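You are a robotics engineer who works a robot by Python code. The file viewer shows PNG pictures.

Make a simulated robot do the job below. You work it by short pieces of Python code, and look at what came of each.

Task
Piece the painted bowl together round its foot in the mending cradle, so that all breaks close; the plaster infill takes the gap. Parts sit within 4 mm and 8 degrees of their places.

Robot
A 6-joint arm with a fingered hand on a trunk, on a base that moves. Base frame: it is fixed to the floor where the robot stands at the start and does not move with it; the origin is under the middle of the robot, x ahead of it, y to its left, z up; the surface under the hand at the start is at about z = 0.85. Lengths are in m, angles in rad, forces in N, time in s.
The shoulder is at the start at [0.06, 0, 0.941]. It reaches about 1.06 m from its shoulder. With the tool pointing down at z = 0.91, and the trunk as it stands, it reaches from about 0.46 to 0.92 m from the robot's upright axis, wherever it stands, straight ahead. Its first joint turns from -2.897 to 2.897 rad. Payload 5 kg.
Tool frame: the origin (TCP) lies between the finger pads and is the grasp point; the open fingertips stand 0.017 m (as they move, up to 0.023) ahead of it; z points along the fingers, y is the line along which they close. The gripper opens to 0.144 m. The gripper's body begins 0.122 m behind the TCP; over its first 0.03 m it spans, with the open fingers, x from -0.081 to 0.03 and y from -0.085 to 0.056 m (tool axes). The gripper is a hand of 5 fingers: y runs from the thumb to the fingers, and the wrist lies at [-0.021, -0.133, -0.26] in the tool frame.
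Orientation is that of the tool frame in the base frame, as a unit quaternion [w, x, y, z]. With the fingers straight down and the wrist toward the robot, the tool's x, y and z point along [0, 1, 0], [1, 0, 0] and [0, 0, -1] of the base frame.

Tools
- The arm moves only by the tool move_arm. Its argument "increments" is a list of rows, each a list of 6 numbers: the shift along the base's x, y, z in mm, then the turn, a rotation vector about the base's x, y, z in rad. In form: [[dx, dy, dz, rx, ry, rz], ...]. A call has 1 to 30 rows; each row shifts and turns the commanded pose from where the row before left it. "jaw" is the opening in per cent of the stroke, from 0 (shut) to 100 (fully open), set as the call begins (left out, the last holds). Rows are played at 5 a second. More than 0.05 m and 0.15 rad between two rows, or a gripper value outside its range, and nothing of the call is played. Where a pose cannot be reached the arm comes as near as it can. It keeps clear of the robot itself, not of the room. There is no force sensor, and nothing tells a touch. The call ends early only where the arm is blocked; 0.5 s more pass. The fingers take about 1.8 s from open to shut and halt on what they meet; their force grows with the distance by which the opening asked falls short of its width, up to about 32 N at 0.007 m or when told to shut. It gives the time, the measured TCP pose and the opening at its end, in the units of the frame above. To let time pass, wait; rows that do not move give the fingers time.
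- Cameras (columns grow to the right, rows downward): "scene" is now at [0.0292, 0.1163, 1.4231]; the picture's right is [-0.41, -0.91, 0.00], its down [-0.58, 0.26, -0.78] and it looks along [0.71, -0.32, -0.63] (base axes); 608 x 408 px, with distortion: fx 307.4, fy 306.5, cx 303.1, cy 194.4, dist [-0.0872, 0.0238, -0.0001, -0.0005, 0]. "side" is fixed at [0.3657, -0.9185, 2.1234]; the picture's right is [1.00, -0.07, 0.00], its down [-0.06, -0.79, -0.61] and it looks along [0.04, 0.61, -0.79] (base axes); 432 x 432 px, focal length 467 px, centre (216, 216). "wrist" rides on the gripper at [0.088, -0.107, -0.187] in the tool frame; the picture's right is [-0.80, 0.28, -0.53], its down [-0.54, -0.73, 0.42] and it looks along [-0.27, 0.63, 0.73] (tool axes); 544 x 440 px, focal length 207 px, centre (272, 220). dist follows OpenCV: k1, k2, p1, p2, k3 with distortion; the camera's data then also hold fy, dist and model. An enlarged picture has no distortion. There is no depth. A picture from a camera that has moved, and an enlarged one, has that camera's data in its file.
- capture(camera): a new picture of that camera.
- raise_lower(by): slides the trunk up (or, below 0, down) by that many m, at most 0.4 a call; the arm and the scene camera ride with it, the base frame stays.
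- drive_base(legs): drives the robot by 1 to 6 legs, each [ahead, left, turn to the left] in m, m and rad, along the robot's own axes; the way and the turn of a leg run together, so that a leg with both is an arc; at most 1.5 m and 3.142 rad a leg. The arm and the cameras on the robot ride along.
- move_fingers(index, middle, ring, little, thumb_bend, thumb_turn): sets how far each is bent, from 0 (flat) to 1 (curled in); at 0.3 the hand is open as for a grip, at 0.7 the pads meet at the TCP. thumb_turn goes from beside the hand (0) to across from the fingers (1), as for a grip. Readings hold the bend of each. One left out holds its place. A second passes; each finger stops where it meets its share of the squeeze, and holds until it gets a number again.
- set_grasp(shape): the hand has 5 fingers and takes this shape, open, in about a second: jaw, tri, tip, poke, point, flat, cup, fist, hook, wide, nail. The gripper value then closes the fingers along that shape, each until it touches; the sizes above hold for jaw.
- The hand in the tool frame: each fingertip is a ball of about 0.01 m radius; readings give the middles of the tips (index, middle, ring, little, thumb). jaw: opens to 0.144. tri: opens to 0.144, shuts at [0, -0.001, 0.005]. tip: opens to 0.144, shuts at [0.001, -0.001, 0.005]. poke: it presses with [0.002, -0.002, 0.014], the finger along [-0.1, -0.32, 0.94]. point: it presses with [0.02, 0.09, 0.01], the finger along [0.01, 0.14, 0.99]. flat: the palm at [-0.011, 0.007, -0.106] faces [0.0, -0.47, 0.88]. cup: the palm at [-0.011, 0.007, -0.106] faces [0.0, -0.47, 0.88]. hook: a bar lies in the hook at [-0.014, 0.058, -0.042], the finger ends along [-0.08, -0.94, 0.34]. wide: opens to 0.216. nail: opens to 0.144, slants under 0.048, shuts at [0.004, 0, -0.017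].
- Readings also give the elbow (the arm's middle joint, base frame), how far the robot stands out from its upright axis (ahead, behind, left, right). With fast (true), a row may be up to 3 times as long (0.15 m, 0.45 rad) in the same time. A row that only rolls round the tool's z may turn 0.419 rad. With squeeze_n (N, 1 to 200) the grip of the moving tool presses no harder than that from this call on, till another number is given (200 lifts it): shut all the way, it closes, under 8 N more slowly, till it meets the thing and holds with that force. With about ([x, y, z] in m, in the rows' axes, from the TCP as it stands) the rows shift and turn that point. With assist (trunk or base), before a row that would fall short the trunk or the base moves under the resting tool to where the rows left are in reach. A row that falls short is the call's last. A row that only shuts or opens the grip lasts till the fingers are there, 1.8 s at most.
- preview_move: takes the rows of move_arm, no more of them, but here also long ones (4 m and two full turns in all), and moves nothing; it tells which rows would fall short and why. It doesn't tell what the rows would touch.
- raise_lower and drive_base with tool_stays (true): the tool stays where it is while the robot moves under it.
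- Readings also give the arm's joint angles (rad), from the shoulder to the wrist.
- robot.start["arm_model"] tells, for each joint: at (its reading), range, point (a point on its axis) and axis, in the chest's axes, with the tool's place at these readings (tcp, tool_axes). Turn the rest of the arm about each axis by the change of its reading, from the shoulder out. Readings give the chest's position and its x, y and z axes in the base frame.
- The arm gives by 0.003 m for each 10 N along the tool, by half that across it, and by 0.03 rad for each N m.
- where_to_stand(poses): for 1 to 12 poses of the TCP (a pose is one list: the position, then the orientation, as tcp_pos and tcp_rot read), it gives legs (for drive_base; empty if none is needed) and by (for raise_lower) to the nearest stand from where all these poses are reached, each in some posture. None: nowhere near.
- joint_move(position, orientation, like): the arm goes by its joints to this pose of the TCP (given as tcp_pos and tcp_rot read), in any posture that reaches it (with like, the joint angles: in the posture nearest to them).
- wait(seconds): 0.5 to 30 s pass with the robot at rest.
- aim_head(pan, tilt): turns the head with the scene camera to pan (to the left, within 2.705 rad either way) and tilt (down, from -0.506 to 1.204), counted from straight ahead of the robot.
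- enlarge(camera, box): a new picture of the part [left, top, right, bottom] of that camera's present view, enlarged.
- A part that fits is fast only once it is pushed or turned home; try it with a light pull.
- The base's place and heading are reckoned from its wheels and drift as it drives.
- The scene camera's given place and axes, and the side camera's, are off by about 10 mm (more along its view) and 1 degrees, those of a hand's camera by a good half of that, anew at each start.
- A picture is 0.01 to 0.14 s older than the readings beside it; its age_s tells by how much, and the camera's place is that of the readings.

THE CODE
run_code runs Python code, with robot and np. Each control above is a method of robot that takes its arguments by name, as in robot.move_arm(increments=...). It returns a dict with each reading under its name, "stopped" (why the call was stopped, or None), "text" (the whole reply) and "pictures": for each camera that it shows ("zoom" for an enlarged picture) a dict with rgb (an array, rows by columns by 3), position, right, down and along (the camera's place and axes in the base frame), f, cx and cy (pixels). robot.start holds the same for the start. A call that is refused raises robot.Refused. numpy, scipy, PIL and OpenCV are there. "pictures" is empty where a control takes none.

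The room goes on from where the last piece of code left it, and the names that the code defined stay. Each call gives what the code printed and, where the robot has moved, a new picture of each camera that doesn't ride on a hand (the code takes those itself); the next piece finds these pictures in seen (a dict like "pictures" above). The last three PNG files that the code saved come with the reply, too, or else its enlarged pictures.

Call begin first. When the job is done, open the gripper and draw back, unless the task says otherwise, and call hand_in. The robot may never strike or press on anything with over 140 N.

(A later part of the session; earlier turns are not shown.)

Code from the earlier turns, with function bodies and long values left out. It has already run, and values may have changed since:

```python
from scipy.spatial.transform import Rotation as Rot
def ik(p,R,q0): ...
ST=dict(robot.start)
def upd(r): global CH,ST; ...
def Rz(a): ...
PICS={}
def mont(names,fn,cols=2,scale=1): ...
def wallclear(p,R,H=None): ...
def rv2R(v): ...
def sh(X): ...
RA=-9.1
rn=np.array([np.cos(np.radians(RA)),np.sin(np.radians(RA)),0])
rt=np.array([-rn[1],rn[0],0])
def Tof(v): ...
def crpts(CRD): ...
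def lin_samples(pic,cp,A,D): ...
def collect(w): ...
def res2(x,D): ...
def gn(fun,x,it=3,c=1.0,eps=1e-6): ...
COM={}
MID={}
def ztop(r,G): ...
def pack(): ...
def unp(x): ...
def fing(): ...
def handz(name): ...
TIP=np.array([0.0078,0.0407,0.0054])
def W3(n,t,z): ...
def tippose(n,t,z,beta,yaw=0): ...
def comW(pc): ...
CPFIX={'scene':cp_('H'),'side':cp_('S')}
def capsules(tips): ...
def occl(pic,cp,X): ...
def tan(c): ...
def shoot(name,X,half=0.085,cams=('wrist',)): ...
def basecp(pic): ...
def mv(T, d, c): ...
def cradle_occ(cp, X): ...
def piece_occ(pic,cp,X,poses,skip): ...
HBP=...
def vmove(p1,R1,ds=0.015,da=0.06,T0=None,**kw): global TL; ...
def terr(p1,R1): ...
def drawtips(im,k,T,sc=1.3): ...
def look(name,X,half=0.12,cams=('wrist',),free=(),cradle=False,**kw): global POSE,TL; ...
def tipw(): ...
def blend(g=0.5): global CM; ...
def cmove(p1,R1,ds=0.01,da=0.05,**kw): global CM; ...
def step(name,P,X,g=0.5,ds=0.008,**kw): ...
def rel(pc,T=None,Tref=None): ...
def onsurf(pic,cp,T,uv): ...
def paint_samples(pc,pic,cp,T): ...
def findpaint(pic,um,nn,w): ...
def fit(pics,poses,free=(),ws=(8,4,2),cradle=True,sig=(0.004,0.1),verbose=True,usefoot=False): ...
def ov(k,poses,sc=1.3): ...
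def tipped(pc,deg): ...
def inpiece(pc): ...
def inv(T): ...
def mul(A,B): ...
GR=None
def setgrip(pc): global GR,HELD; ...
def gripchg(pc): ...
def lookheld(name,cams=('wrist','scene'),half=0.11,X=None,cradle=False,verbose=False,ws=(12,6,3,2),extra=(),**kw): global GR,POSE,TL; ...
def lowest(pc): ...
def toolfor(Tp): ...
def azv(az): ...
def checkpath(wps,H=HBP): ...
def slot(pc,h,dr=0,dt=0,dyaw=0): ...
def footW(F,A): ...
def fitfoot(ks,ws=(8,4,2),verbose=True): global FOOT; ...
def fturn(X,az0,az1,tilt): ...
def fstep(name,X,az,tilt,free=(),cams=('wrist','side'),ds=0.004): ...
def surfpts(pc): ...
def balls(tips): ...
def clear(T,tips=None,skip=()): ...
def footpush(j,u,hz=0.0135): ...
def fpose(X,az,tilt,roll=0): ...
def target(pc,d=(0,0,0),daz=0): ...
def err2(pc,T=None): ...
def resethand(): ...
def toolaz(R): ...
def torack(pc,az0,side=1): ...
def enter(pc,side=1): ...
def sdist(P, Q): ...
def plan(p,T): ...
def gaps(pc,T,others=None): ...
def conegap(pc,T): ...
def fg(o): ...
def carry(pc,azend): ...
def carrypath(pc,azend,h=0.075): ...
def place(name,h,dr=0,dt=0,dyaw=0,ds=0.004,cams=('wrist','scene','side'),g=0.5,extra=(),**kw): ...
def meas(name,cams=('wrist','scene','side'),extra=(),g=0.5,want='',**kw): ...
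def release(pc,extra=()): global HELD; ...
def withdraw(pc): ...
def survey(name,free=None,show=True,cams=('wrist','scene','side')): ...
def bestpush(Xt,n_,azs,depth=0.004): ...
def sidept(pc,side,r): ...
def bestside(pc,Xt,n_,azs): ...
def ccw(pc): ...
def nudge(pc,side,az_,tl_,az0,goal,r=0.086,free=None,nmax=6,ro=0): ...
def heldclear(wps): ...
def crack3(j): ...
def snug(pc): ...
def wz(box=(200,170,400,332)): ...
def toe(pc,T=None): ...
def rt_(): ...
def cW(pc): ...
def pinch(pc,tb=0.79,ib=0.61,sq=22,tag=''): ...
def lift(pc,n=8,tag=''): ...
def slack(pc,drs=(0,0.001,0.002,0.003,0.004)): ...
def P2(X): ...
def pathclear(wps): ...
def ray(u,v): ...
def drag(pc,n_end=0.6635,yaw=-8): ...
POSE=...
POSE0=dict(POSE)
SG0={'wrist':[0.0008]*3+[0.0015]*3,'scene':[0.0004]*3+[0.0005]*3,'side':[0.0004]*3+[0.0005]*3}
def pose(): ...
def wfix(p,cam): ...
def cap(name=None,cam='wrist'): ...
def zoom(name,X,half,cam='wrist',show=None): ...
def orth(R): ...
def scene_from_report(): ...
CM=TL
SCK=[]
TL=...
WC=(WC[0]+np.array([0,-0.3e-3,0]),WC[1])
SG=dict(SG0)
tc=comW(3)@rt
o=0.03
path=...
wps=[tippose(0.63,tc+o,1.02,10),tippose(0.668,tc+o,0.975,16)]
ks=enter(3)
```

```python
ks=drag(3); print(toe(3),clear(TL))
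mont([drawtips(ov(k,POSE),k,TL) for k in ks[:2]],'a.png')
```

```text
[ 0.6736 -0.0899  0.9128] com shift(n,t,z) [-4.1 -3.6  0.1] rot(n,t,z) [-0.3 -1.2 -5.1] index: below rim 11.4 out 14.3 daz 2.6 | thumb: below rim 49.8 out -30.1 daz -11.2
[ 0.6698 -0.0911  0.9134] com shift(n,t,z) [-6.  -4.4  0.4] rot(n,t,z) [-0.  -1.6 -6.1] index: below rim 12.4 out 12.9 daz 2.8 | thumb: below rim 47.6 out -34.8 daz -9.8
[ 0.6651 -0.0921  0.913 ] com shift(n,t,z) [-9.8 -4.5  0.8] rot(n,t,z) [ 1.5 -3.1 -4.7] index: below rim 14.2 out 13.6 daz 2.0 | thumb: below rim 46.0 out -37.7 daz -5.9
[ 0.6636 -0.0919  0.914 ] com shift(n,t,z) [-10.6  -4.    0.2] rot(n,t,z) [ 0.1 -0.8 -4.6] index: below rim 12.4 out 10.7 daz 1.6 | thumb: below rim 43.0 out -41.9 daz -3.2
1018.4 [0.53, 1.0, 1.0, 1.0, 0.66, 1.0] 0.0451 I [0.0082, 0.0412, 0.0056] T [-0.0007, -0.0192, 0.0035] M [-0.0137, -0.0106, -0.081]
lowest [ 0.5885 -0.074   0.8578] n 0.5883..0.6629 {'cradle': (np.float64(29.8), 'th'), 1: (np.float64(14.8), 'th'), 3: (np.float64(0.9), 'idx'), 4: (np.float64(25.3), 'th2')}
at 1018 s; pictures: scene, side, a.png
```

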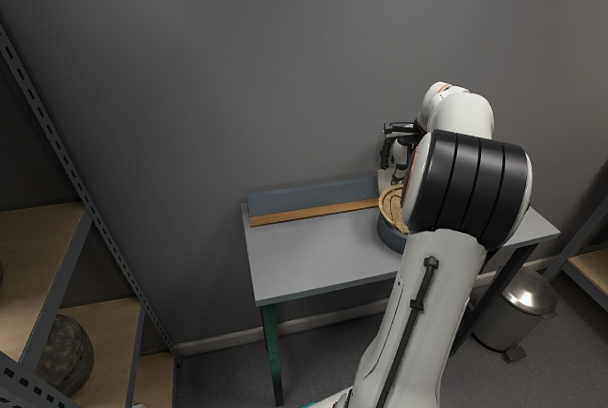

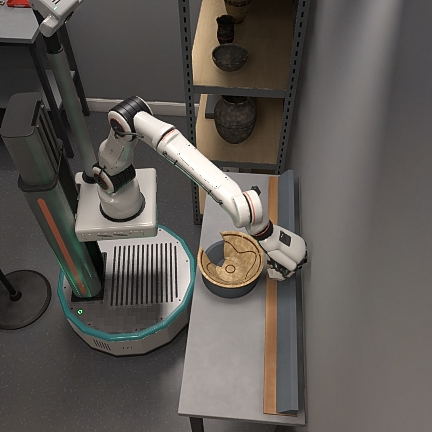

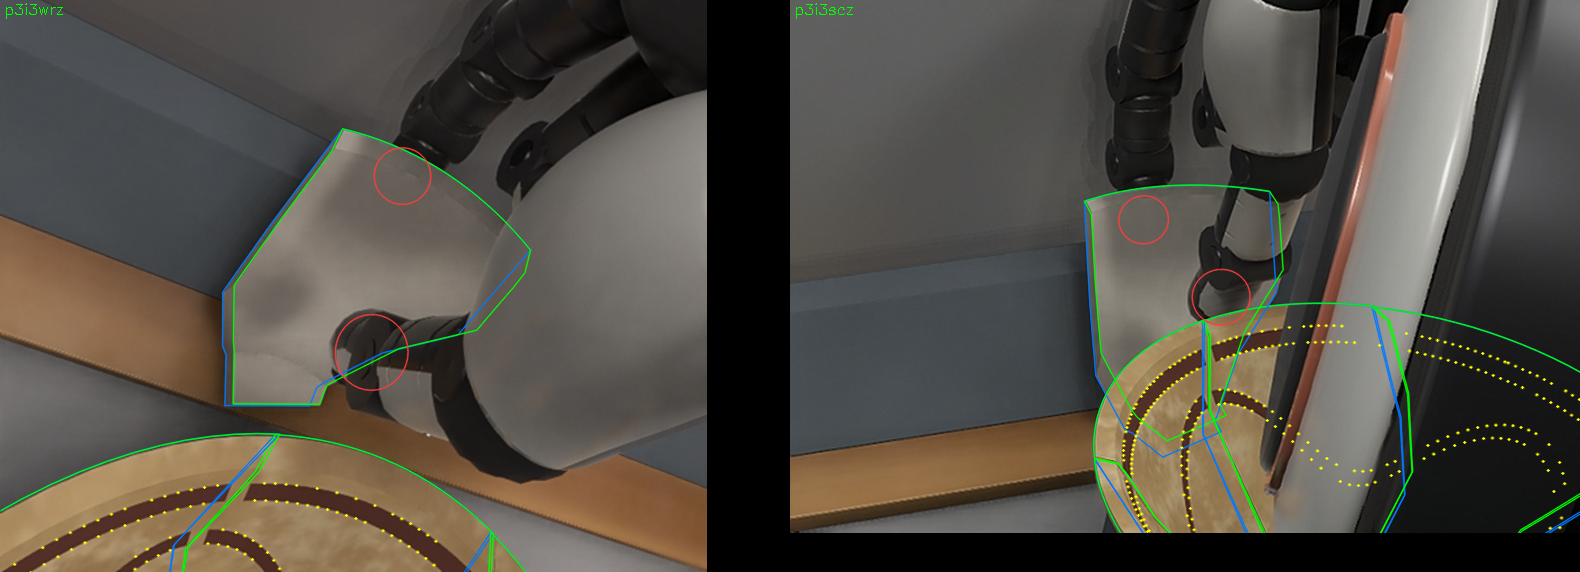

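```python
print(np.degrees(np.arctan2(COM[3][1],COM[3][0])),MID[3],np.degrees(np.arctan2(COM[0][1],COM[0][0])),MID[0])
blend(0.8)
cmove(*tippose(0.6630,cW(3)@rt-0.0012,0.9118,-4,-10),ds=0.0015); upd(robot.wait(seconds=0.5))
ks=look('p3j',cW(3),cams=('wrist','scene','side'),free=(3,),ws=(14,10,5,2),verbose=False); blend(); print(rel(3),toe(3),inpiece(3),rt_(),wallclear(*TL,HBP))
def pinch(pc,tb=0.79,ib=0.61,sq=22,tag=''):
    Xc=cW(pc)
    upd(robot.move_fingers(thumb_bend=0.74)); upd(robot.wait(seconds=1.0)); fing()
    upd(robot.move_fingers(thumb_bend=tb)); upd(robot.wait(seconds=1.5)); fing()
    upd(robot.move_fingers(index=ib)); upd(robot.wait(seconds=1.5)); fing()
    ks=look(f'p{pc}q{tag}',Xc,cams=('wrist','scene','side'),free=(pc,),ws=(14,10,5,2),verbose=False); print(rel(pc),inpiece(pc))
    upd(robot.move_arm(increments=[[0]*6],squeeze_n=sq)); upd(robot.wait(seconds=1.5))
    upd(robot.move_fingers(index=ib)); upd(robot.wait(seconds=1.5)); fing()
    ks=look(f'p{pc}u{tag}',Xc,cams=('wrist','scene','side'),free=(pc,),ws=(14,10,5,2),verbose=False); print(rel(pc),inpiece(pc)); setgrip(pc); blend()
    return ks
ks=pinch(3,sq=20)
mont([drawtips(ov(k,POSE),k,TL) for k in ks[:2]],'a.png')
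```

```text
131.6453576734922 131.6453576734922 -175.45190056862657 -175.45190056862657
com shift(n,t,z) [-10.9  -4.2  -0.1] rot(n,t,z) [ 0.  -0.4 -5.2] lowest [ 0.588  -0.0738  0.8578] n 0.5879..0.6628 index: below rim 12.9 out 11.0 daz 1.1 | thumb: below rim 43.8 out -41.4 daz -1.7 [ 0.6638 -0.0928  0.9127] 0.004503528785084199
1022.0 [0.53, 1.0, 1.0, 1.0, 0.74, 1.0] 0.0268 I [0.0103, 0.0397, 0.0059] T [0.0023, -0.0007, 0.0009] M [-0.0137, -0.0106, -0.081]
1024.6 [0.53, 1.0, 1.0, 1.0, 0.78, 1.0] 0.0167 I [0.0088, 0.0408, 0.0049] T [0.0053, 0.0118, -0.0062] M [-0.0137, -0.0106, -0.081]
1027.1 [0.53, 1.0, 1.0, 1.0, 0.78, 1.0] 0.0159 I [0.0086, 0.0411, 0.0063] T [0.0053, 0.0118, -0.0062] M [-0.0137, -0.0106, -0.081]
com shift(n,t,z) [-12.4  -3.9  -0.3] rot(n,t,z) [-0.2  0.5 -4.1] index: below rim 11.7 out 11.8 daz 0.9 | thumb: below rim 17.7 out -19.7 daz 1.2
1031.3 [0.53, 1.0, 1.0, 1.0, 0.78, 1.0] 0.0147 I [0.009, 0.0374, 0.0072] T [0.0053, 0.0118, -0.0062] M [-0.0137, -0.0106, -0.081]
com shift(n,t,z) [-13.3  -3.9  -0. ] rot(n,t,z) [-0.4  0.  -4. ] index: below rim 13.1 out 10.2 daz 1.4 | thumb: below rim 16.2 out -18.7 daz 1.2
at 1031 s; pictures: scene, side, a.png
```

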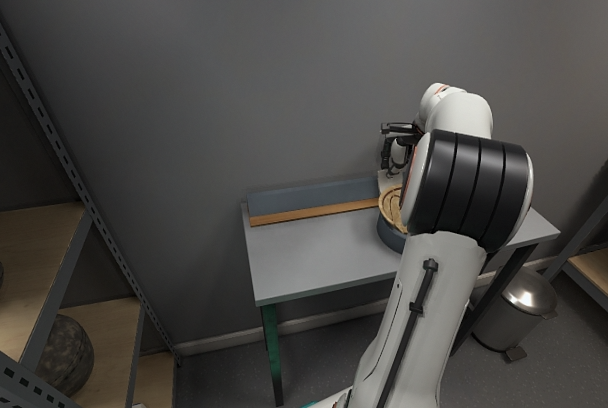

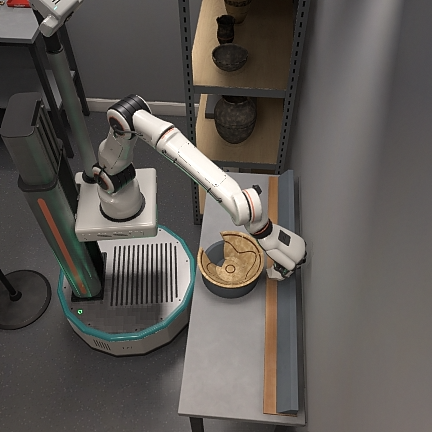

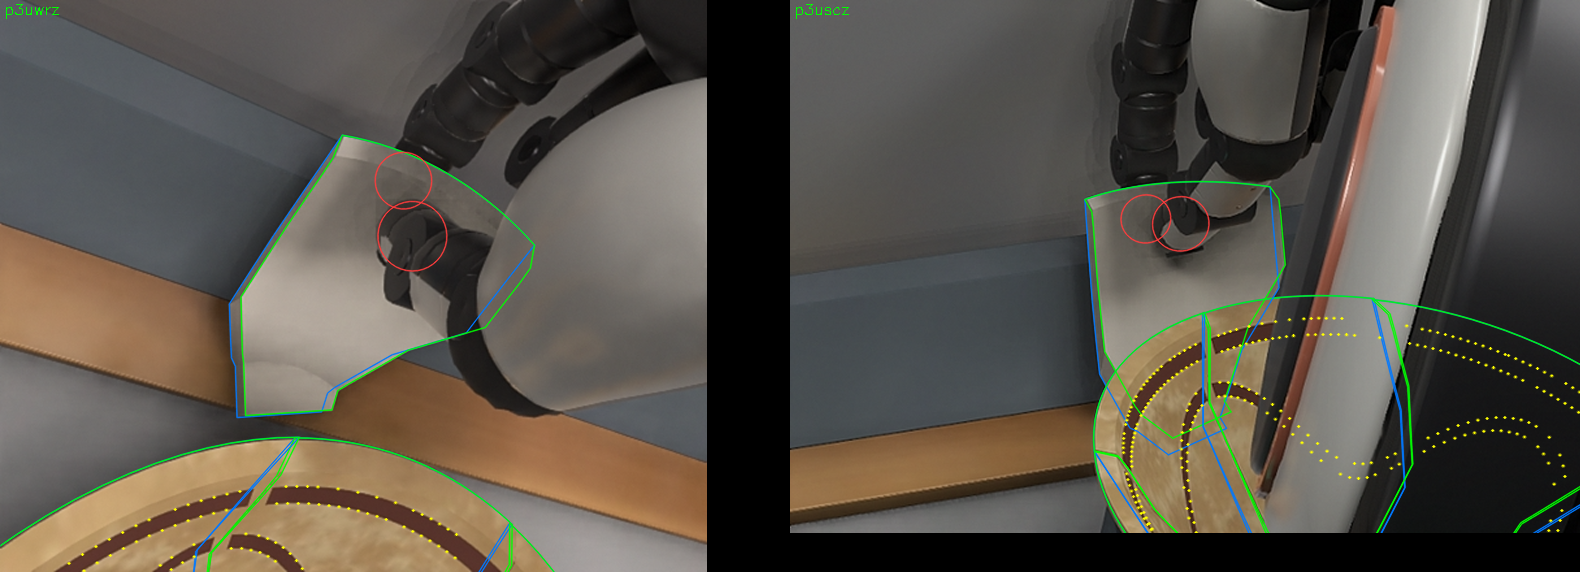

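```python
upd(robot.move_arm(increments=[[0]*6],squeeze_n=22)); upd(robot.move_fingers(index=0.61)); upd(robot.wait(seconds=1.5)); fing()
ks=lookheld('p3u2',cams=('wrist','scene','side')); print(rel(3))
ks=lift(3,8)
mont([drawtips(ov(k,POSE),k,TL) for k in ks[:2]],'a.png')
```

```text
1034.2 [0.55, 1.0, 1.0, 1.0, 0.75, 1.0] 0.0103 I [0.008, 0.035, 0.0067] T [0.0052, 0.0113, -0.0035] M [-0.0137, -0.0106, -0.081]
p3u2 in-hand change com [-0.9 -1.6  0.7] rot [ 0.3 -0.1 -1.7] | index: below rim 12.4 out 8.7 daz 0.8 | thumb: below rim 17.2 out -16.8 daz 1.5
com shift(n,t,z) [-15.7  -3.6  -0.4] rot(n,t,z) [-0.1  0.7 -2.1]
p3v0 in-hand change com [-1.2  1.9  2. ] rot [-2.9 -1.6 -0.4] | index: below rim 13.4 out 7.2 daz 1.6 | thumb: below rim 15.9 out -17.1 daz 1.6
    com shift(n,t,z) [-14.4  -5.5   0.6] rot(n,t,z) [-2.2 -1.8 -1.6] 0.8569 [0.56, 1.0, 1.0, 1.0, 0.74, 1.0] [0.0087, 0.0338, 0.0074] [0.0052, 0.012, -0.003]
p3v1 in-hand change com [ 1.2 -0.6  0. ] rot [-1.7  3.4 -2.4] | index: below rim 13.8 out 9.1 daz 0.9 | thumb: below rim 16.3 out -16.0 daz 1.0
    com shift(n,t,z) [-15.1  -3.9   2.5] rot(n,t,z) [ 1.  -4.   0.4] 0.8581 [0.56, 1.0, 1.0, 1.0, 0.74, 1.0] [0.0087, 0.0338, 0.0074] [0.004, 0.0111, -0.0025]
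p3v2 in-hand change com [ 0.8 -0.3  0.6] rot [-4.   2.2 -2.6] | index: below rim 16.3 out 8.2 daz 0.4 | thumb: below rim 15.1 out -15.7 daz 1.5
    com shift(n,t,z) [-15.3  -3.6   5.1] rot(n,t,z) [ 2.7 -8.4  2.9] 0.858 [0.58, 1.0, 1.0, 1.0, 0.78, 1.0] [0.0086, 0.0299, 0.0077] [0.0046, 0.009, -0.0033]
p3v3 in-hand change com [0.3 0.4 0.5] rot [-0.9  0.4  0.4] | index: below rim 16.2 out 8.1 daz 0.4 | thumb: below rim 13.7 out -16.0 daz 1.5
    com shift(n,t,z) [-14.5  -3.2   7.8] rot(n,t,z) [ 2.8 -9.4  2.5] 0.8601 [0.58, 1.0, 1.0, 1.0, 0.78, 1.0] [0.0086, 0.0299, 0.0077] [0.0047, 0.0091, -0.0043]
p3v4 in-hand change com [ 0.  -0.1 -0.2] rot [-0.2  0.   0. ] | index: below rim 16.4 out 8.4 daz 0.3 | thumb: below rim 13.8 out -15.8 daz 1.4
    com shift(n,t,z) [-15.6  -3.9  12.4] rot(n,t,z) [ 2.8 -9.6  2.5] 0.8645 [0.58, 1.0, 1.0, 1.0, 0.78, 1.0] [0.0086, 0.0299, 0.0077] [0.0047, 0.0091, -0.0043]
1044.6 [0.58, 1.0, 1.0, 1.0, 0.78, 1.0] 0.0092 I [0.0086, 0.0299, 0.0077] T [0.0047, 0.0091, -0.0043] M [-0.0137, -0.0106, -0.081]
at 1045 s; pictures: scene, side, a.png
```

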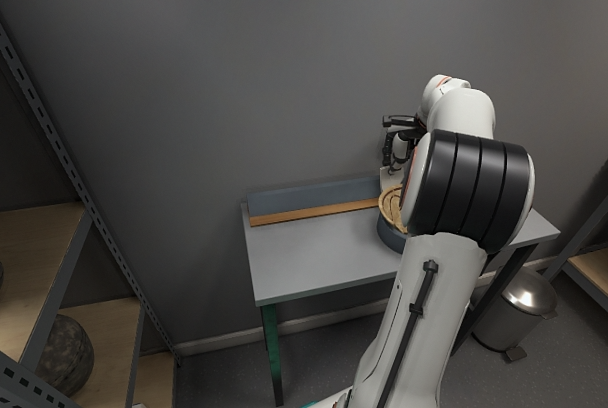

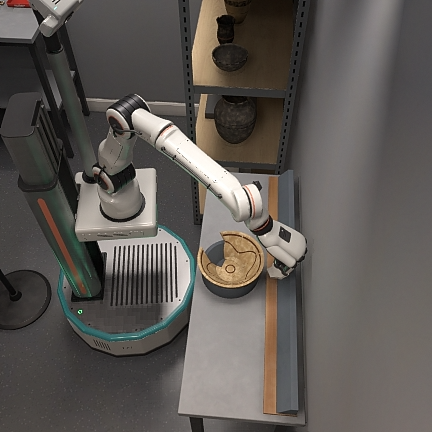

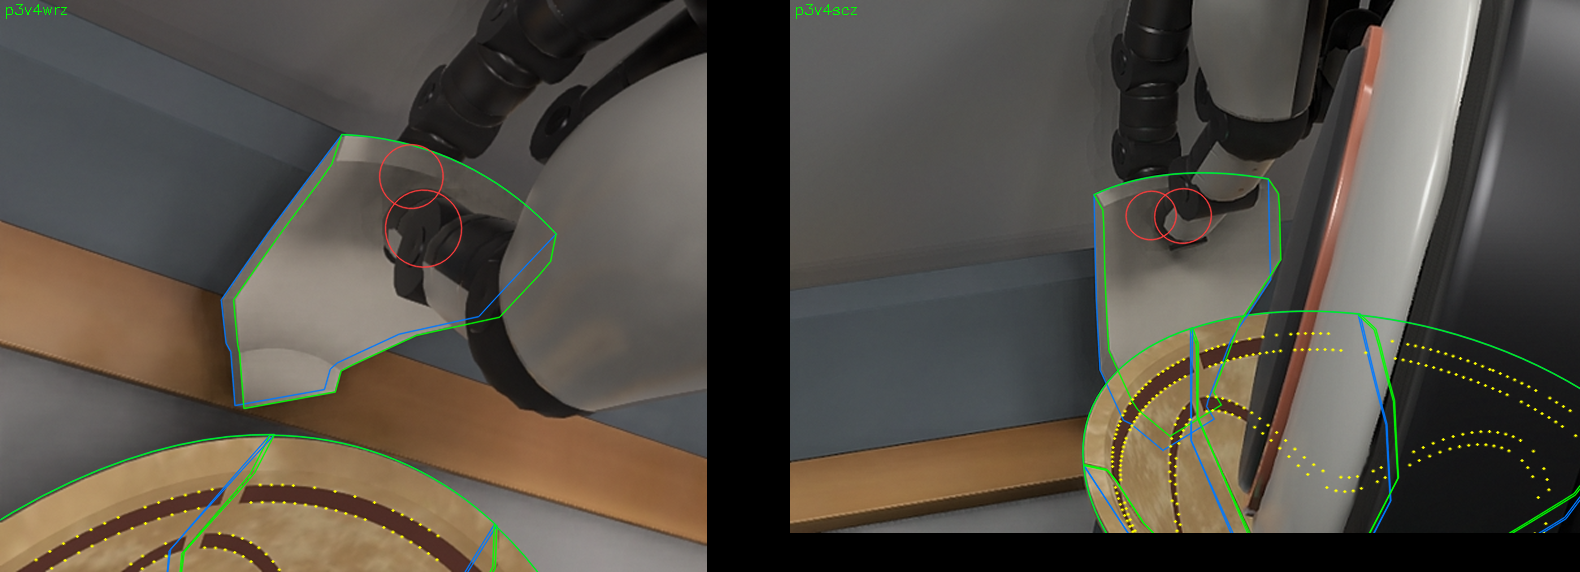

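```python
def carrypath(pc,azend,h=0.085):
    w=[(CM[0]+W3(-0.001,0,0.03),CM[1]),(CM[0]+W3(-0.002,0,0.097),CM[1]),(CM[0]+W3(-0.04,0,0.1),CM[1])]
    Tend=toolfor(target(pc,(0,0,h))); d=azend-RA; n=max(2,int(np.ceil(abs(d)/40)))
    Rlev=Rz(-d)@Tend[1]; rv=Rot.from_matrix(Rlev@CM[1].T).as_rotvec(); c0=w[-1][0]+CM[1]@TIP; c1=Tend[0]+Tend[1]@TIP
    for i in range(1,n+1):
        u=i/n; v=min(1,2*u); R=Rz(d*u)@rv2R(rv*v)@CM[1]; w.append((c0+(c1-c0)*u-R@TIP,R))
    return w
blend(); wps=carrypath(3,-228.4,0.09); checkpath(wps); heldclear(wps); print(clear(toolfor(slot(3,0)),skip=(3,)))
q=np.array(ST['joint angles'])
for w in wps+[toolfor(slot(3,0.04)),toolfor(slot(3,0))]:
    q,e=ik(*w,q); print(sh(w[0]+w[1]@TIP),round(toolaz(w[1]),1),toe(3,mul(w,GR)),q.round(2),round(e,4),round(wallclear(*w,HBP),3))
```

```text
path: ik err 0.0 max joint step 0.15 wall 0.005 min q2 0.07 end q [ 0.8288  0.2182  0.      1.3738 -0.8061  2.5118  2.4056]
held piece clearance (0.0118, 1) hand (69.1, 'cradle', 'th')
{'cradle': (np.float64(4.1), 'idx'), 0: (np.float64(22.1), 'th'), 5: (np.float64(24.6), 'curl')}
[ 0.6619 -0.093   0.9619] -19.3 lowest [ 0.5874 -0.077   0.896 ] n 0.5860..0.6516 [ 0.77  0.3   0.    1.43  0.02  1.04 -0.84] 0.0 0.006
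[ 0.6609 -0.093   1.0289] -19.3 lowest [ 0.5864 -0.077   0.963 ] n 0.5850..0.6506 [ 0.77  0.3   0.    1.27 -0.07  1.23 -0.85] 0.0 0.007
[ 0.6229 -0.093   1.0319] -19.3 lowest [ 0.5484 -0.077   0.966 ] n 0.5470..0.6126 [ 0.82  0.21  0.    1.39 -0.04  1.22 -0.9 ] 0.0 0.045
[ 0.5846 -0.0802  1.0281] -56.9 lowest [ 0.5318 -0.0207  0.9664] n 0.5235..0.5923 [ 0.63  0.07  0.    1.54 -0.58  1.24  0.08] 0.0 0.086
[ 0.5463 -0.0675  1.0243] -94.4 lowest [0.5388 0.015  0.967 ] n 0.4976..0.5756 [ 0.5   0.15  0.    1.44 -0.97  1.7   0.66] 0.0 0.036
[ 0.508  -0.0547  1.0205] -131.8 lowest [0.5527 0.0185 0.9677] n 0.4770..0.5625 [ 0.51  0.29  0.    1.26 -1.17  2.2   0.95] 0.0 0.018
[ 0.4697 -0.0419  1.0167] -168.3 lowest [ 0.5492 -0.0097  0.9639] n 0.4619..0.5492 [ 0.57  0.35  0.    1.18 -1.3   2.58  1.25] 0.0 0.063
[ 0.4313 -0.0292  1.0129] -204.9 lowest [ 0.5144 -0.0506  0.9601] n 0.4384..0.5144 [ 0.68  0.34  0.    1.21 -1.2   2.73  1.69] 0.0 0.101
[ 0.393  -0.0164  1.0091] -241.4 lowest [ 0.447  -0.0831  0.9563] n 0.3802..0.4568 [ 0.83  0.22  0.    1.37 -0.81  2.51  2.41] 0.0 0.176
[ 0.393  -0.0164  0.9591] -241.4 lowest [ 0.447  -0.0831  0.9063] n 0.3802..0.4568 [ 0.83  0.22  0.    1.5  -0.65  2.29  2.54] 0.0 0.176
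[ 0.393  -0.0164  0.9191] -241.4 lowest [ 0.447  -0.0831  0.8663] n 0.3802..0.4568 [ 0.83  0.23  0.    1.58 -0.56  2.13  2.62] 0.0 0.176
at 1045 s; pictures: none, as the robot has not moved
```

```python
offs=[0,0,0,-0.025,-0.04,-0.035,-0.02,-0.008,0]
wps=[(w[0]+rn*o_,w[1]) for w,o_ in zip(carrypath(3,-228.4,0.09),offs)]
checkpath(wps); hc=heldclear(wps); assert hc[0]>0.008
q=np.array(ST['joint angles'])
for w in wps: q,e=ik(*w,q); print(q.round(2),round(wallclear(*w,HBP),3))
cmove(*wps[0],ds=0.005); cmove(*wps[1],ds=0.01); cmove(*wps[2],ds=0.01); lookheld('p3z',cams=('wrist','scene','side'))
for w in wps[3:]: cmove(*w,ds=0.015,da=0.06)
upd(robot.wait(seconds=0.5))
ks=lookheld('q3a',cams=('wrist','scene','side'),half=0.13,cradle=True,verbose=True); print(err2(3)); blend(1.0); fing(); print(ST['joint angles'])
mont([drawtips(ov(k,POSE),k,TL) for k in ks],'a.png')
```

```text
path: ik err 0.0 max joint step 0.14 wall 0.005 min q2 0.01 end q [ 0.8288  0.2182  0.      1.3738 -0.8061  2.5118  2.4056]
held piece clearance (0.0118, 1) hand (69.1, 'cradle', 'th')
[ 0.77  0.3   0.    1.43  0.02  1.04 -0.84] 0.006
[ 0.77  0.3   0.    1.27 -0.07  1.23 -0.85] 0.007
[ 0.82  0.21  0.    1.39 -0.04  1.22 -0.9 ] 0.045
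[ 0.65  0.01  0.    1.61 -0.56  1.22  0.06] 0.111
[ 0.53  0.04  0.    1.57 -0.95  1.66  0.65] 0.076
[ 0.53  0.18  0.    1.39 -1.14  2.14  0.98] 0.053
[ 0.58  0.29  0.    1.26 -1.25  2.52  1.28] 0.083
[ 0.69  0.31  0.    1.24 -1.18  2.71  1.71] 0.109
[ 0.83  0.22  0.    1.37 -0.81  2.51  2.41] 0.176
p3z in-hand change com [0.1 0.2 0.2] rot [-0.2  0.3 -0.2] | index: below rim 16.4 out 8.2 daz 0.3 | thumb: below rim 13.8 out -15.9 daz 1.5
q3awrz/3:52:0.08 q3awrz/cr:6:0.10 q3ascz/3:8:0.22 q3ascz/cr:1:0.06 q3asiz/3:55:0.13 q3asiz/cr:9:0.11
 cam corr wrist [ 0.2 -0.4  0.1] [-0.08  0.04  0.03] sd [0.12 0.17 0.23]
 piece 3 sd [0.09 0.15 0.28] [0.24 0.2  0.25]
q3a in-hand change com [0.3 1.2 1.3] rot [-1.4  0.8  0.5] | index: below rim 16.1 out 7.5 daz 0.6 | thumb: below rim 12.7 out -16.6 daz 1.8
pc3 d(rad,ccw,z) [ 1.1  2.  91.6] rot(rad,ccw,z) [ 0.6 -1.6  0. ] max 92.8
1065.5 [0.58, 1.0, 1.0, 1.0, 0.78, 1.0] 0.0093 I [0.0086, 0.0299, 0.0077] T [0.0047, 0.0091, -0.0043] M [-0.0137, -0.0106, -0.081]
[0.836, 0.213, 0.0, 1.37, -0.822, 2.527, 2.379]
at 1065 s; pictures: scene, side, a.png
```

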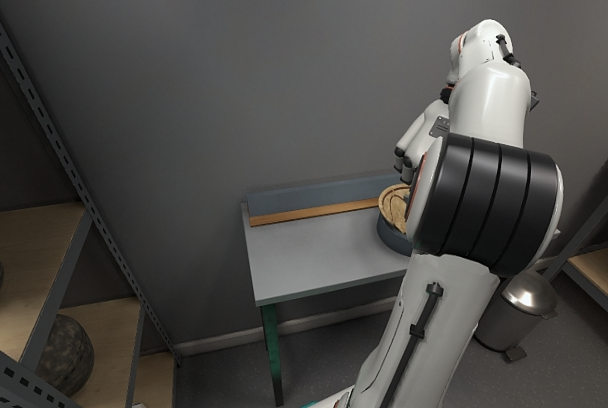

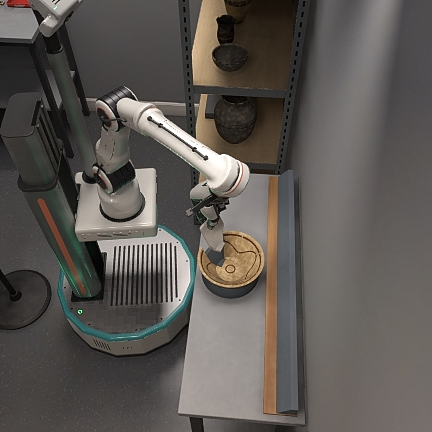

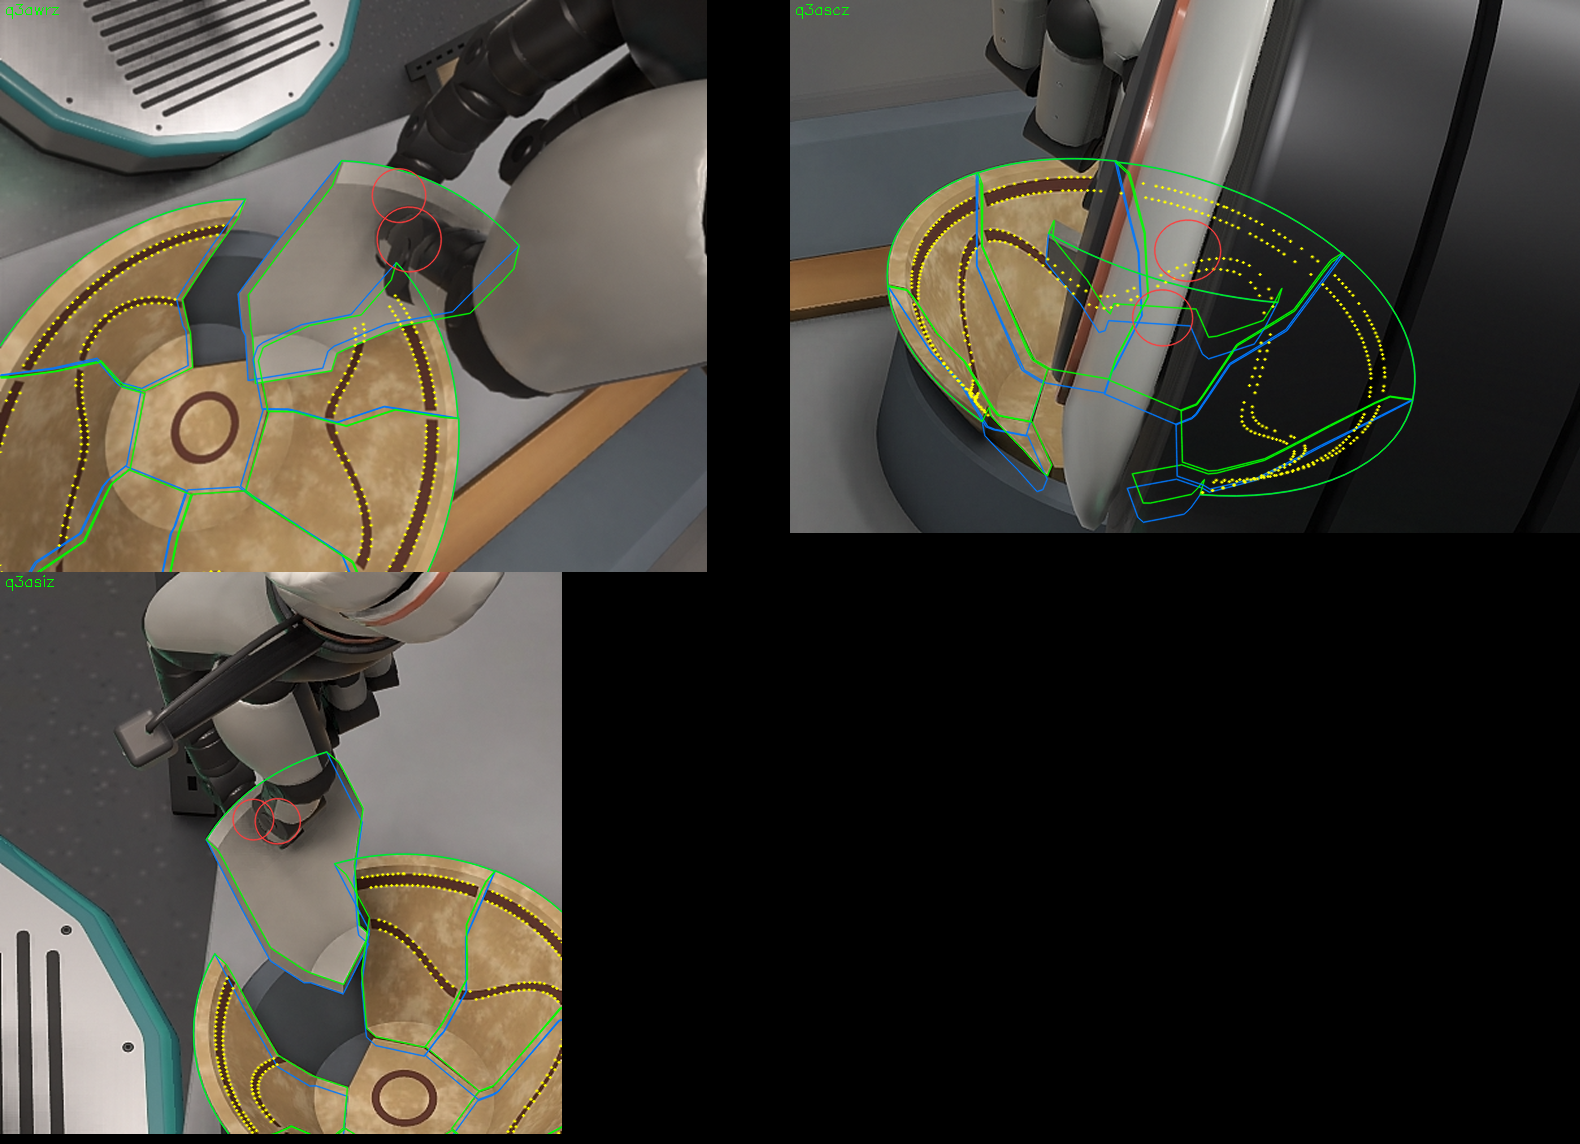

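```python
WS=('wrist','side')
ks=meas('q3a2',cams=WS)
ks=place('q3b',0.042,0.0015,0,-0.2,ds=0.008,cams=WS)
upd(robot.move_arm(increments=[[0]*6],squeeze_n=13)); upd(robot.wait(seconds=1.5)); fing()
ks=meas('q3c',cams=WS,ws=(18,12,6,3,2))
upd(robot.move_arm(increments=[[0]*6],squeeze_n=8)); upd(robot.wait(seconds=2)); fing()
ks=meas('q3d',cams=WS,ws=(18,12,6,3,2))
mont([drawtips(ov(k,POSE),k,TL) for k in ks],'a.png')
```

```text
q3a2 in-hand change com [ 0.3 -0.5 -0.9] rot [-0.4 -0.  -0.1] | index: below rim 16.8 out 8.4 daz 0.3 | thumb: below rim 13.3 out -15.6 daz 1.4
   want  pc3 d(rad,ccw,z) [ 1.   2.3 92.3] rot(rad,ccw,z) [ 0.5 -2.   0.2] max 93.6 gaps {'foot': 2.7, 0: -1.1, 5: 3.6} cone 87.7
q3b in-hand change com [0.1 0.2 0.2] rot [-0.3  0.2 -0. ] | index: below rim 16.8 out 8.3 daz 0.3 | thumb: below rim 13.1 out -15.7 daz 1.4
   want [ 1.5  0.  42. ] pc3 d(rad,ccw,z) [ 1.7 -0.6 42.1] rot(rad,ccw,z) [-0.  -0.3 -0.3] max 42.3 gaps {'foot': 1.3, 0: 1.8, 5: 0.7} cone 39.8
1069.9 [0.59, 1.0, 1.0, 1.0, 0.74, 1.0] 0.0091 I [0.0097, 0.029, 0.0077] T [0.004, 0.0068, -0.0047] M [-0.0137, -0.0106, -0.081]
q3c in-hand change com [-0.1 -3.5 -1.2] rot [ 2.8  1.5 -3.3] | index: below rim 16.2 out 10.0 daz 0.2 | thumb: below rim 13.9 out -15.8 daz 1.5
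   want  pc3 d(rad,ccw,z) [-1.3  0.2 44.2] rot(rad,ccw,z) [2.9 2.1 2.1] max 46.7 gaps {'foot': -2.7, 0: -2.1, 5: 0.8} cone 42.7
1072.5 [0.61, 1.0, 1.0, 1.0, 0.67, 1.0] 0.0091 I [0.0091, 0.0252, 0.0067] T [0.0034, 0.0053, -0.0063] M [-0.0137, -0.0106, -0.081]
q3d in-hand change com [-0.2 -4.2 -1. ] rot [ 2.2 -0.6  0.3] | index: below rim 15.5 out 9.0 daz 0.1 | thumb: below rim 12.7 out -15.2 daz 0.8
   want  pc3 d(rad,ccw,z) [-5.   1.  46.2] rot(rad,ccw,z) [2.8 4.4 1.6] max 50.9 gaps {'foot': -6.6, 0: -6.0, 5: -1.8} cone 47.4
at 1072 s; pictures: scene, side, a.png
```

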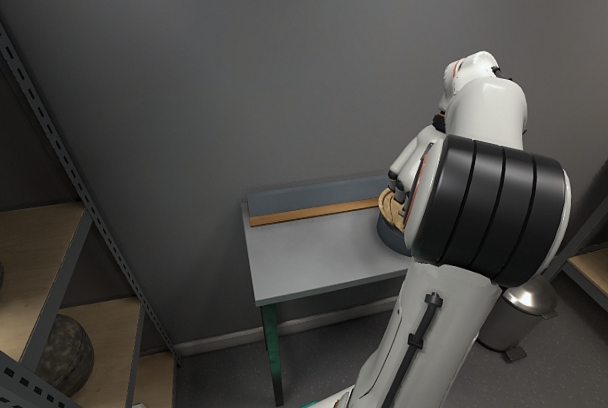

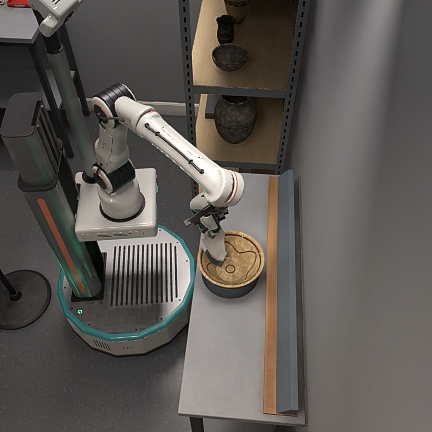

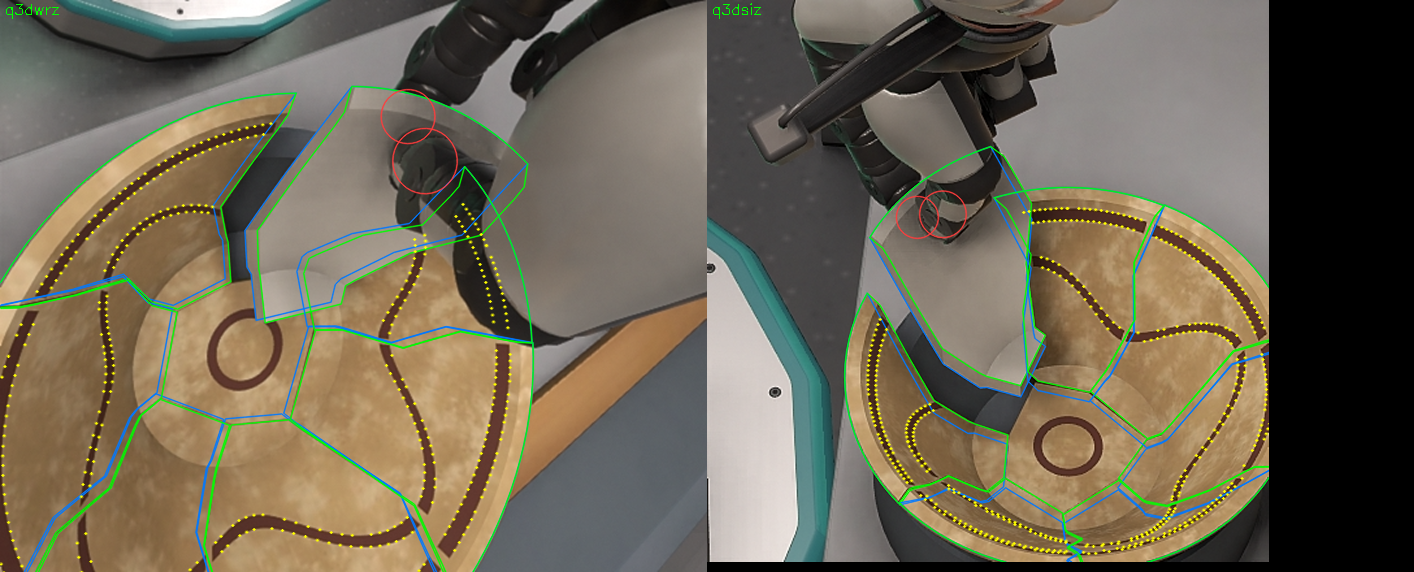

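```python
upd(robot.wait(seconds=2)); fing(); ks=meas('q3e',cams=WS)
w=toolfor(slot(3,0.0,0.0,0,-0.2)); print(clear(w,skip=(3,)),toolaz(w[1]),ik(*w,ST['joint angles']))
ks=place('q3f',0.035,0.0015,0,-0.2,ds=0.003,cams=WS)
ks=place('q3g',0.02,0.0015,0,-0.2,ds=0.003,cams=WS,extra=(0,5)); fing(); fitfoot(ks); slack(3,(0.0005,0.001,0.0015,0.002))
mont([drawtips(ov(k,POSE),k,TL) for k in ks],'a.png')
```

```text
1074.5 [0.61, 1.0, 1.0, 1.0, 0.67, 1.0] 0.0091 I [0.0091, 0.0252, 0.0067] T [0.0034, 0.0053, -0.0063] M [-0.0137, -0.0106, -0.081]
q3e in-hand change com [ 0.1 -0.1 -0.2] rot [-0.1  0.  -0. ] | index: below rim 15.7 out 9.3 daz -0.0 | thumb: below rim 12.8 out -15.0 daz 0.7
   want  pc3 d(rad,ccw,z) [-5.   1.  46.3] rot(rad,ccw,z) [2.7 4.3 1.6] max 50.9 gaps {'foot': -6.6, 0: -6.0, 5: -1.8} cone 47.4
{'cradle': (np.float64(4.7), 'idx'), 0: (np.float64(22.6), 'th'), 5: (np.float64(26.0), 'curl')} -243.7116145450197 (array([ 0.8632,  0.2421,  0.    ,  1.5787, -0.5274,  2.1726,  2.5897]), np.float64(2.0972022180410515e-08))
q3f in-hand change com [-0.  -0.   0.3] rot [0.5 0.1 0.2] | index: below rim 15.3 out 8.9 daz 0.2 | thumb: below rim 12.6 out -15.4 daz 0.9
   want [ 1.5  0.  35. ] pc3 d(rad,ccw,z) [ 1.6  0.9 34. ] rot(rad,ccw,z) [ 0.4  0.2 -0.6] max 34.4 gaps {'foot': 1.5, 0: 0.1, 5: 2.6} cone 31.6
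q3g in-hand change com [-0.   0.1  0.2] rot [0.1 0.  0.1] | index: below rim 15.1 out 8.8 daz 0.2 | thumb: below rim 12.5 out -15.5 daz 0.9
   want [ 1.5  0.  20. ] pc3 d(rad,ccw,z) [ 0.3  0.6 19.4] rot(rad,ccw,z) [-0.   0.  -0.3] max 19.4 gaps {'foot': 0.3, 0: 0.5, 5: 1.7} cone 18.7
        pc0 d(rad,ccw,z) [0.1 0.9 0.4] rot(rad,ccw,z) [ 0.2 -0.2  0.6] max 1.3
        pc5 d(rad,ccw,z) [-0.4 -1.1  0.5] rot(rad,ccw,z) [ 0.3 -1.  -1. ] max 2.5
1077.8 [0.61, 1.0, 1.0, 1.0, 0.67, 1.0] 0.0091 I [0.0091, 0.0252, 0.0067] T [0.0034, 0.0053, -0.0063] M [-0.0137, -0.0106, -0.081]
foot d [-0.14 -0.18] |0.2| toward az -129 yaw 0.1  n=[('r', 46), ('e', 6), ('r', 45)] res 0.10
dr 0.0005 dt,yaw [-0.07 -0.29] {'foot': 0.3, 0: 1.1, 5: 1.1}
dr 0.001 dt,yaw [-0.09 -0.27] {'foot': 0.7, 0: 1.1, 5: 1.1}
dr 0.0015 dt,yaw [-0.11 -0.26] {'foot': 1.2, 0: 1.1, 5: 1.1}
dr 0.002 dt,yaw [-0.13 -0.26] {'foot': 1.7, 0: 1.1, 5: 1.1}
at 1078 s; pictures: scene, side, a.png
```

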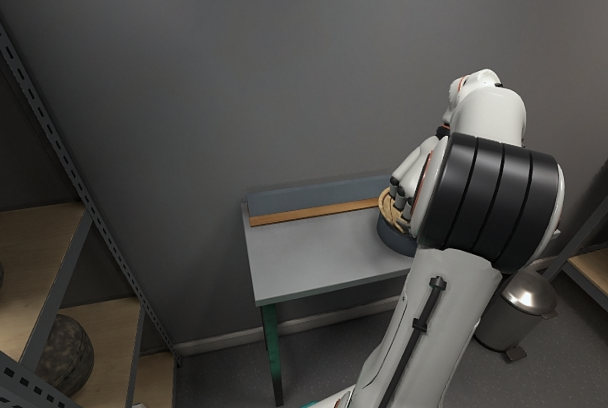

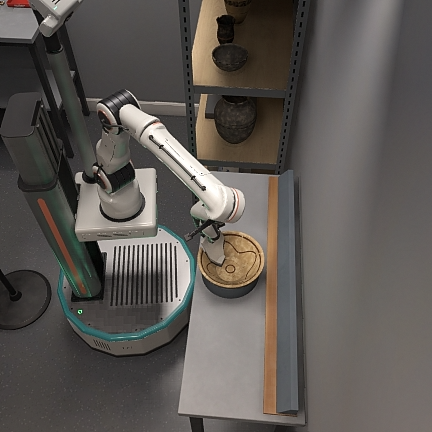

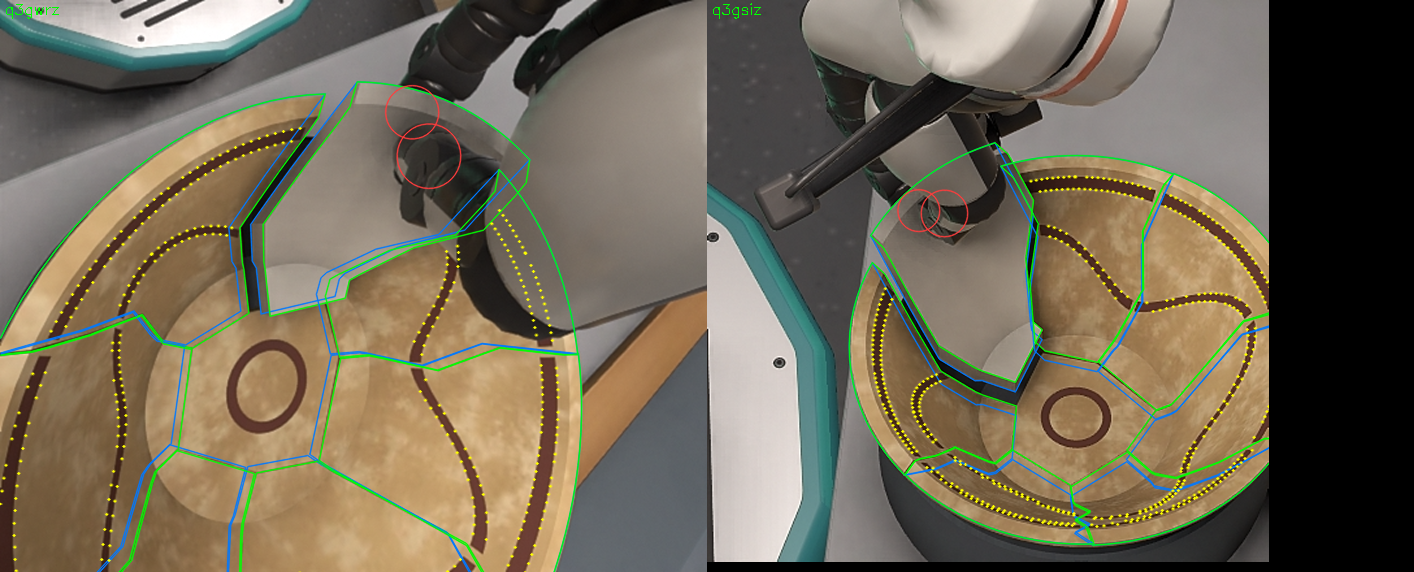

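```python
POSE[5]=POSE0[5]; POSE[0]=POSE0[0]
ks=place('q3h',0.0145,0.0015,-0.0001,-0.3,ds=0.002,cams=WS,g=0.7)
for i in range(4):
    g_=gaps(3,POSE[3])
    if min(g_[0],g_[5])>0.75 and g_['foot']>0.8: break
    ks=place(f'q3h{i}',0.0135,0.0015,-0.0001,-0.3,ds=0.002,cams=WS,g=0.7)
mont([drawtips(ov(k,POSE),k,TL) for k in ks]+list(ks),'a.png')
```

```text
q3h in-hand change com [ 0.  0. -0.] rot [ 0.   0.1 -0. ] | index: below rim 15.2 out 8.8 daz 0.2 | thumb: below rim 12.5 out -15.5 daz 0.9
   want [ 1.5 -0.1 14.5] pc3 d(rad,ccw,z) [ 2.1 -0.1 14.2] rot(rad,ccw,z) [ 0.   0.  -0.2] max 14.4 gaps {'foot': 1.8, 0: 1.3, 5: 1.2} cone 11.7
at 1079 s; pictures: scene, side, a.png
```

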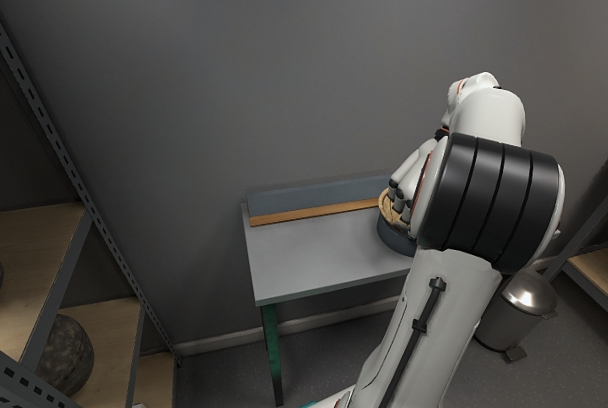

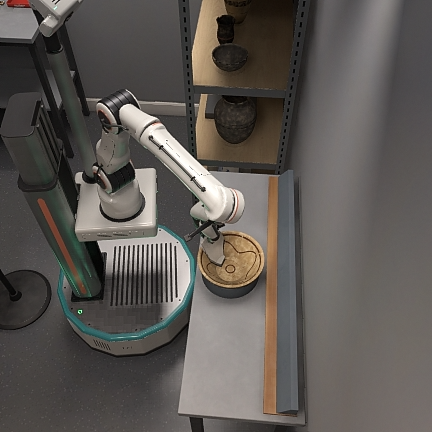

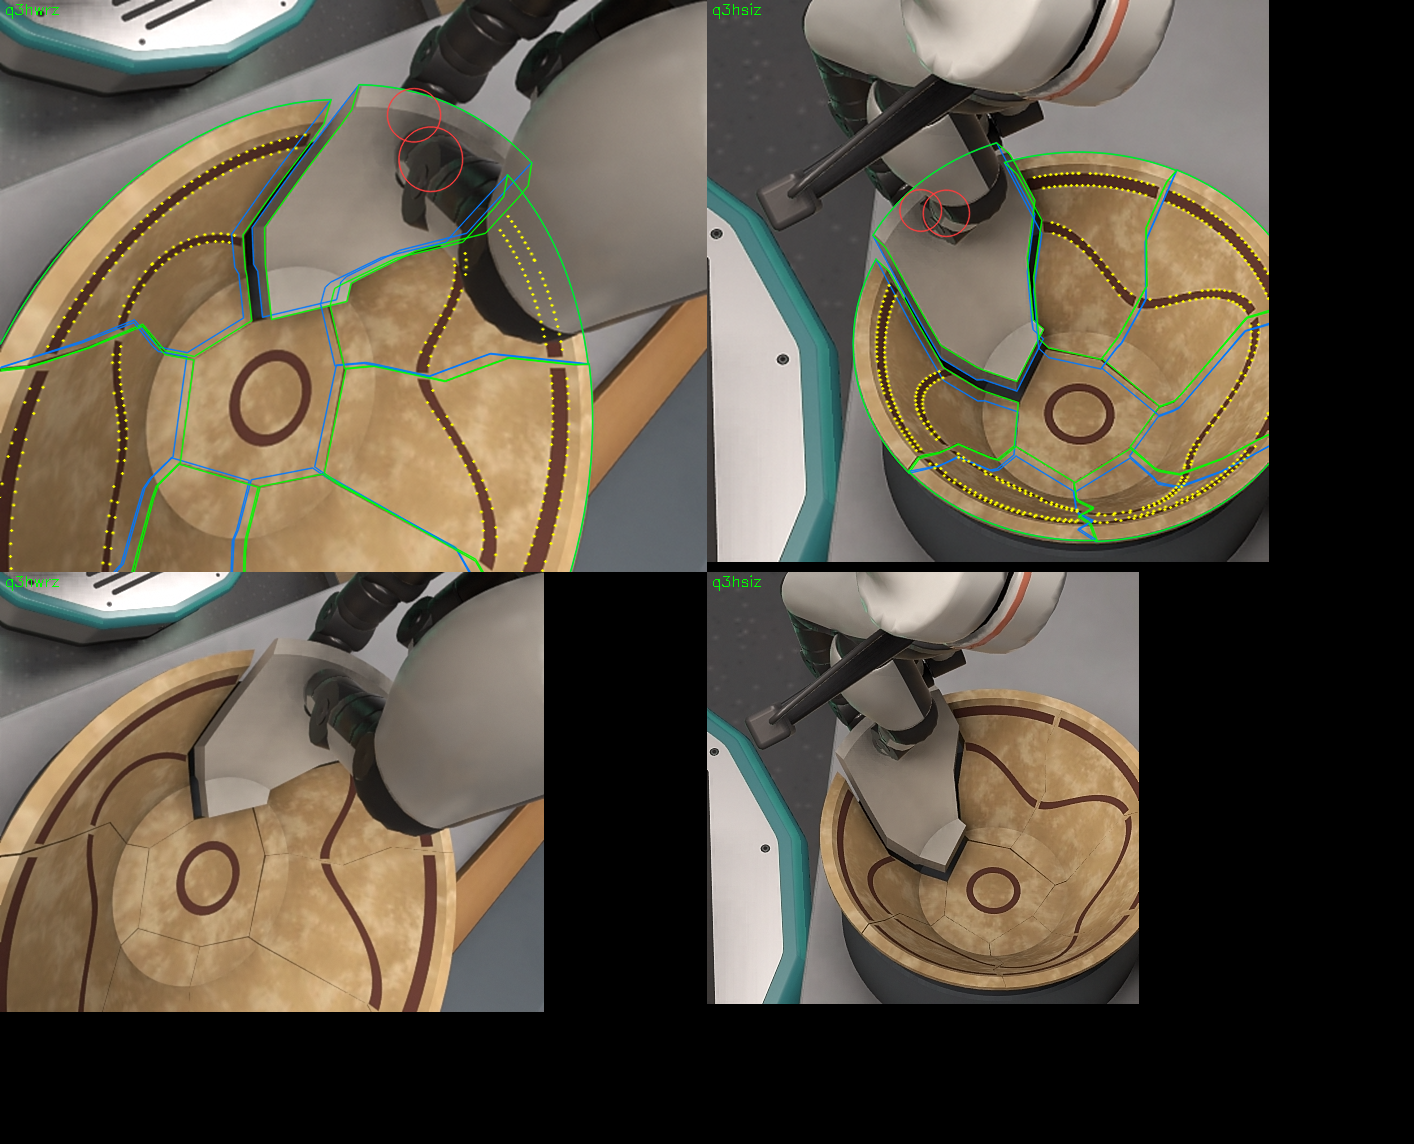

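```python
for i,(h,dr) in enumerate(((0.0115,0.0017),(0.009,0.0015),(0.006,0.0012))):
    G0=GR
    ks=place(f'q3i{i}',h,dr,-0.0001,-0.3,ds=0.0012,cams=WS,g=0.5)
    if np.degrees(Rot.from_matrix(GR[1]@G0[1].T).magnitude())>1.0: print('caught?'); break
mont([drawtips(ov(k,POSE),k,TL) for k in ks]+list(ks),'a.png')
```

```text
q3i0 in-hand change com [-0.9 -0.4 -1.7] rot [ 0.7  3.4 -2.3] | index: below rim 16.5 out 10.2 daz 0.7 | thumb: below rim 13.8 out -13.9 daz 2.6
   want [ 1.7 -0.1 11.5] pc3 d(rad,ccw,z) [ 1.1 -0.1 12.9] rot(rad,ccw,z) [ 3.9 -0.1  1.4] max 15.3 gaps {'foot': 1.2, 0: 0.2, 5: 0.6} cone 8.4
caught?
at 1081 s; pictures: scene, side, a.png
```

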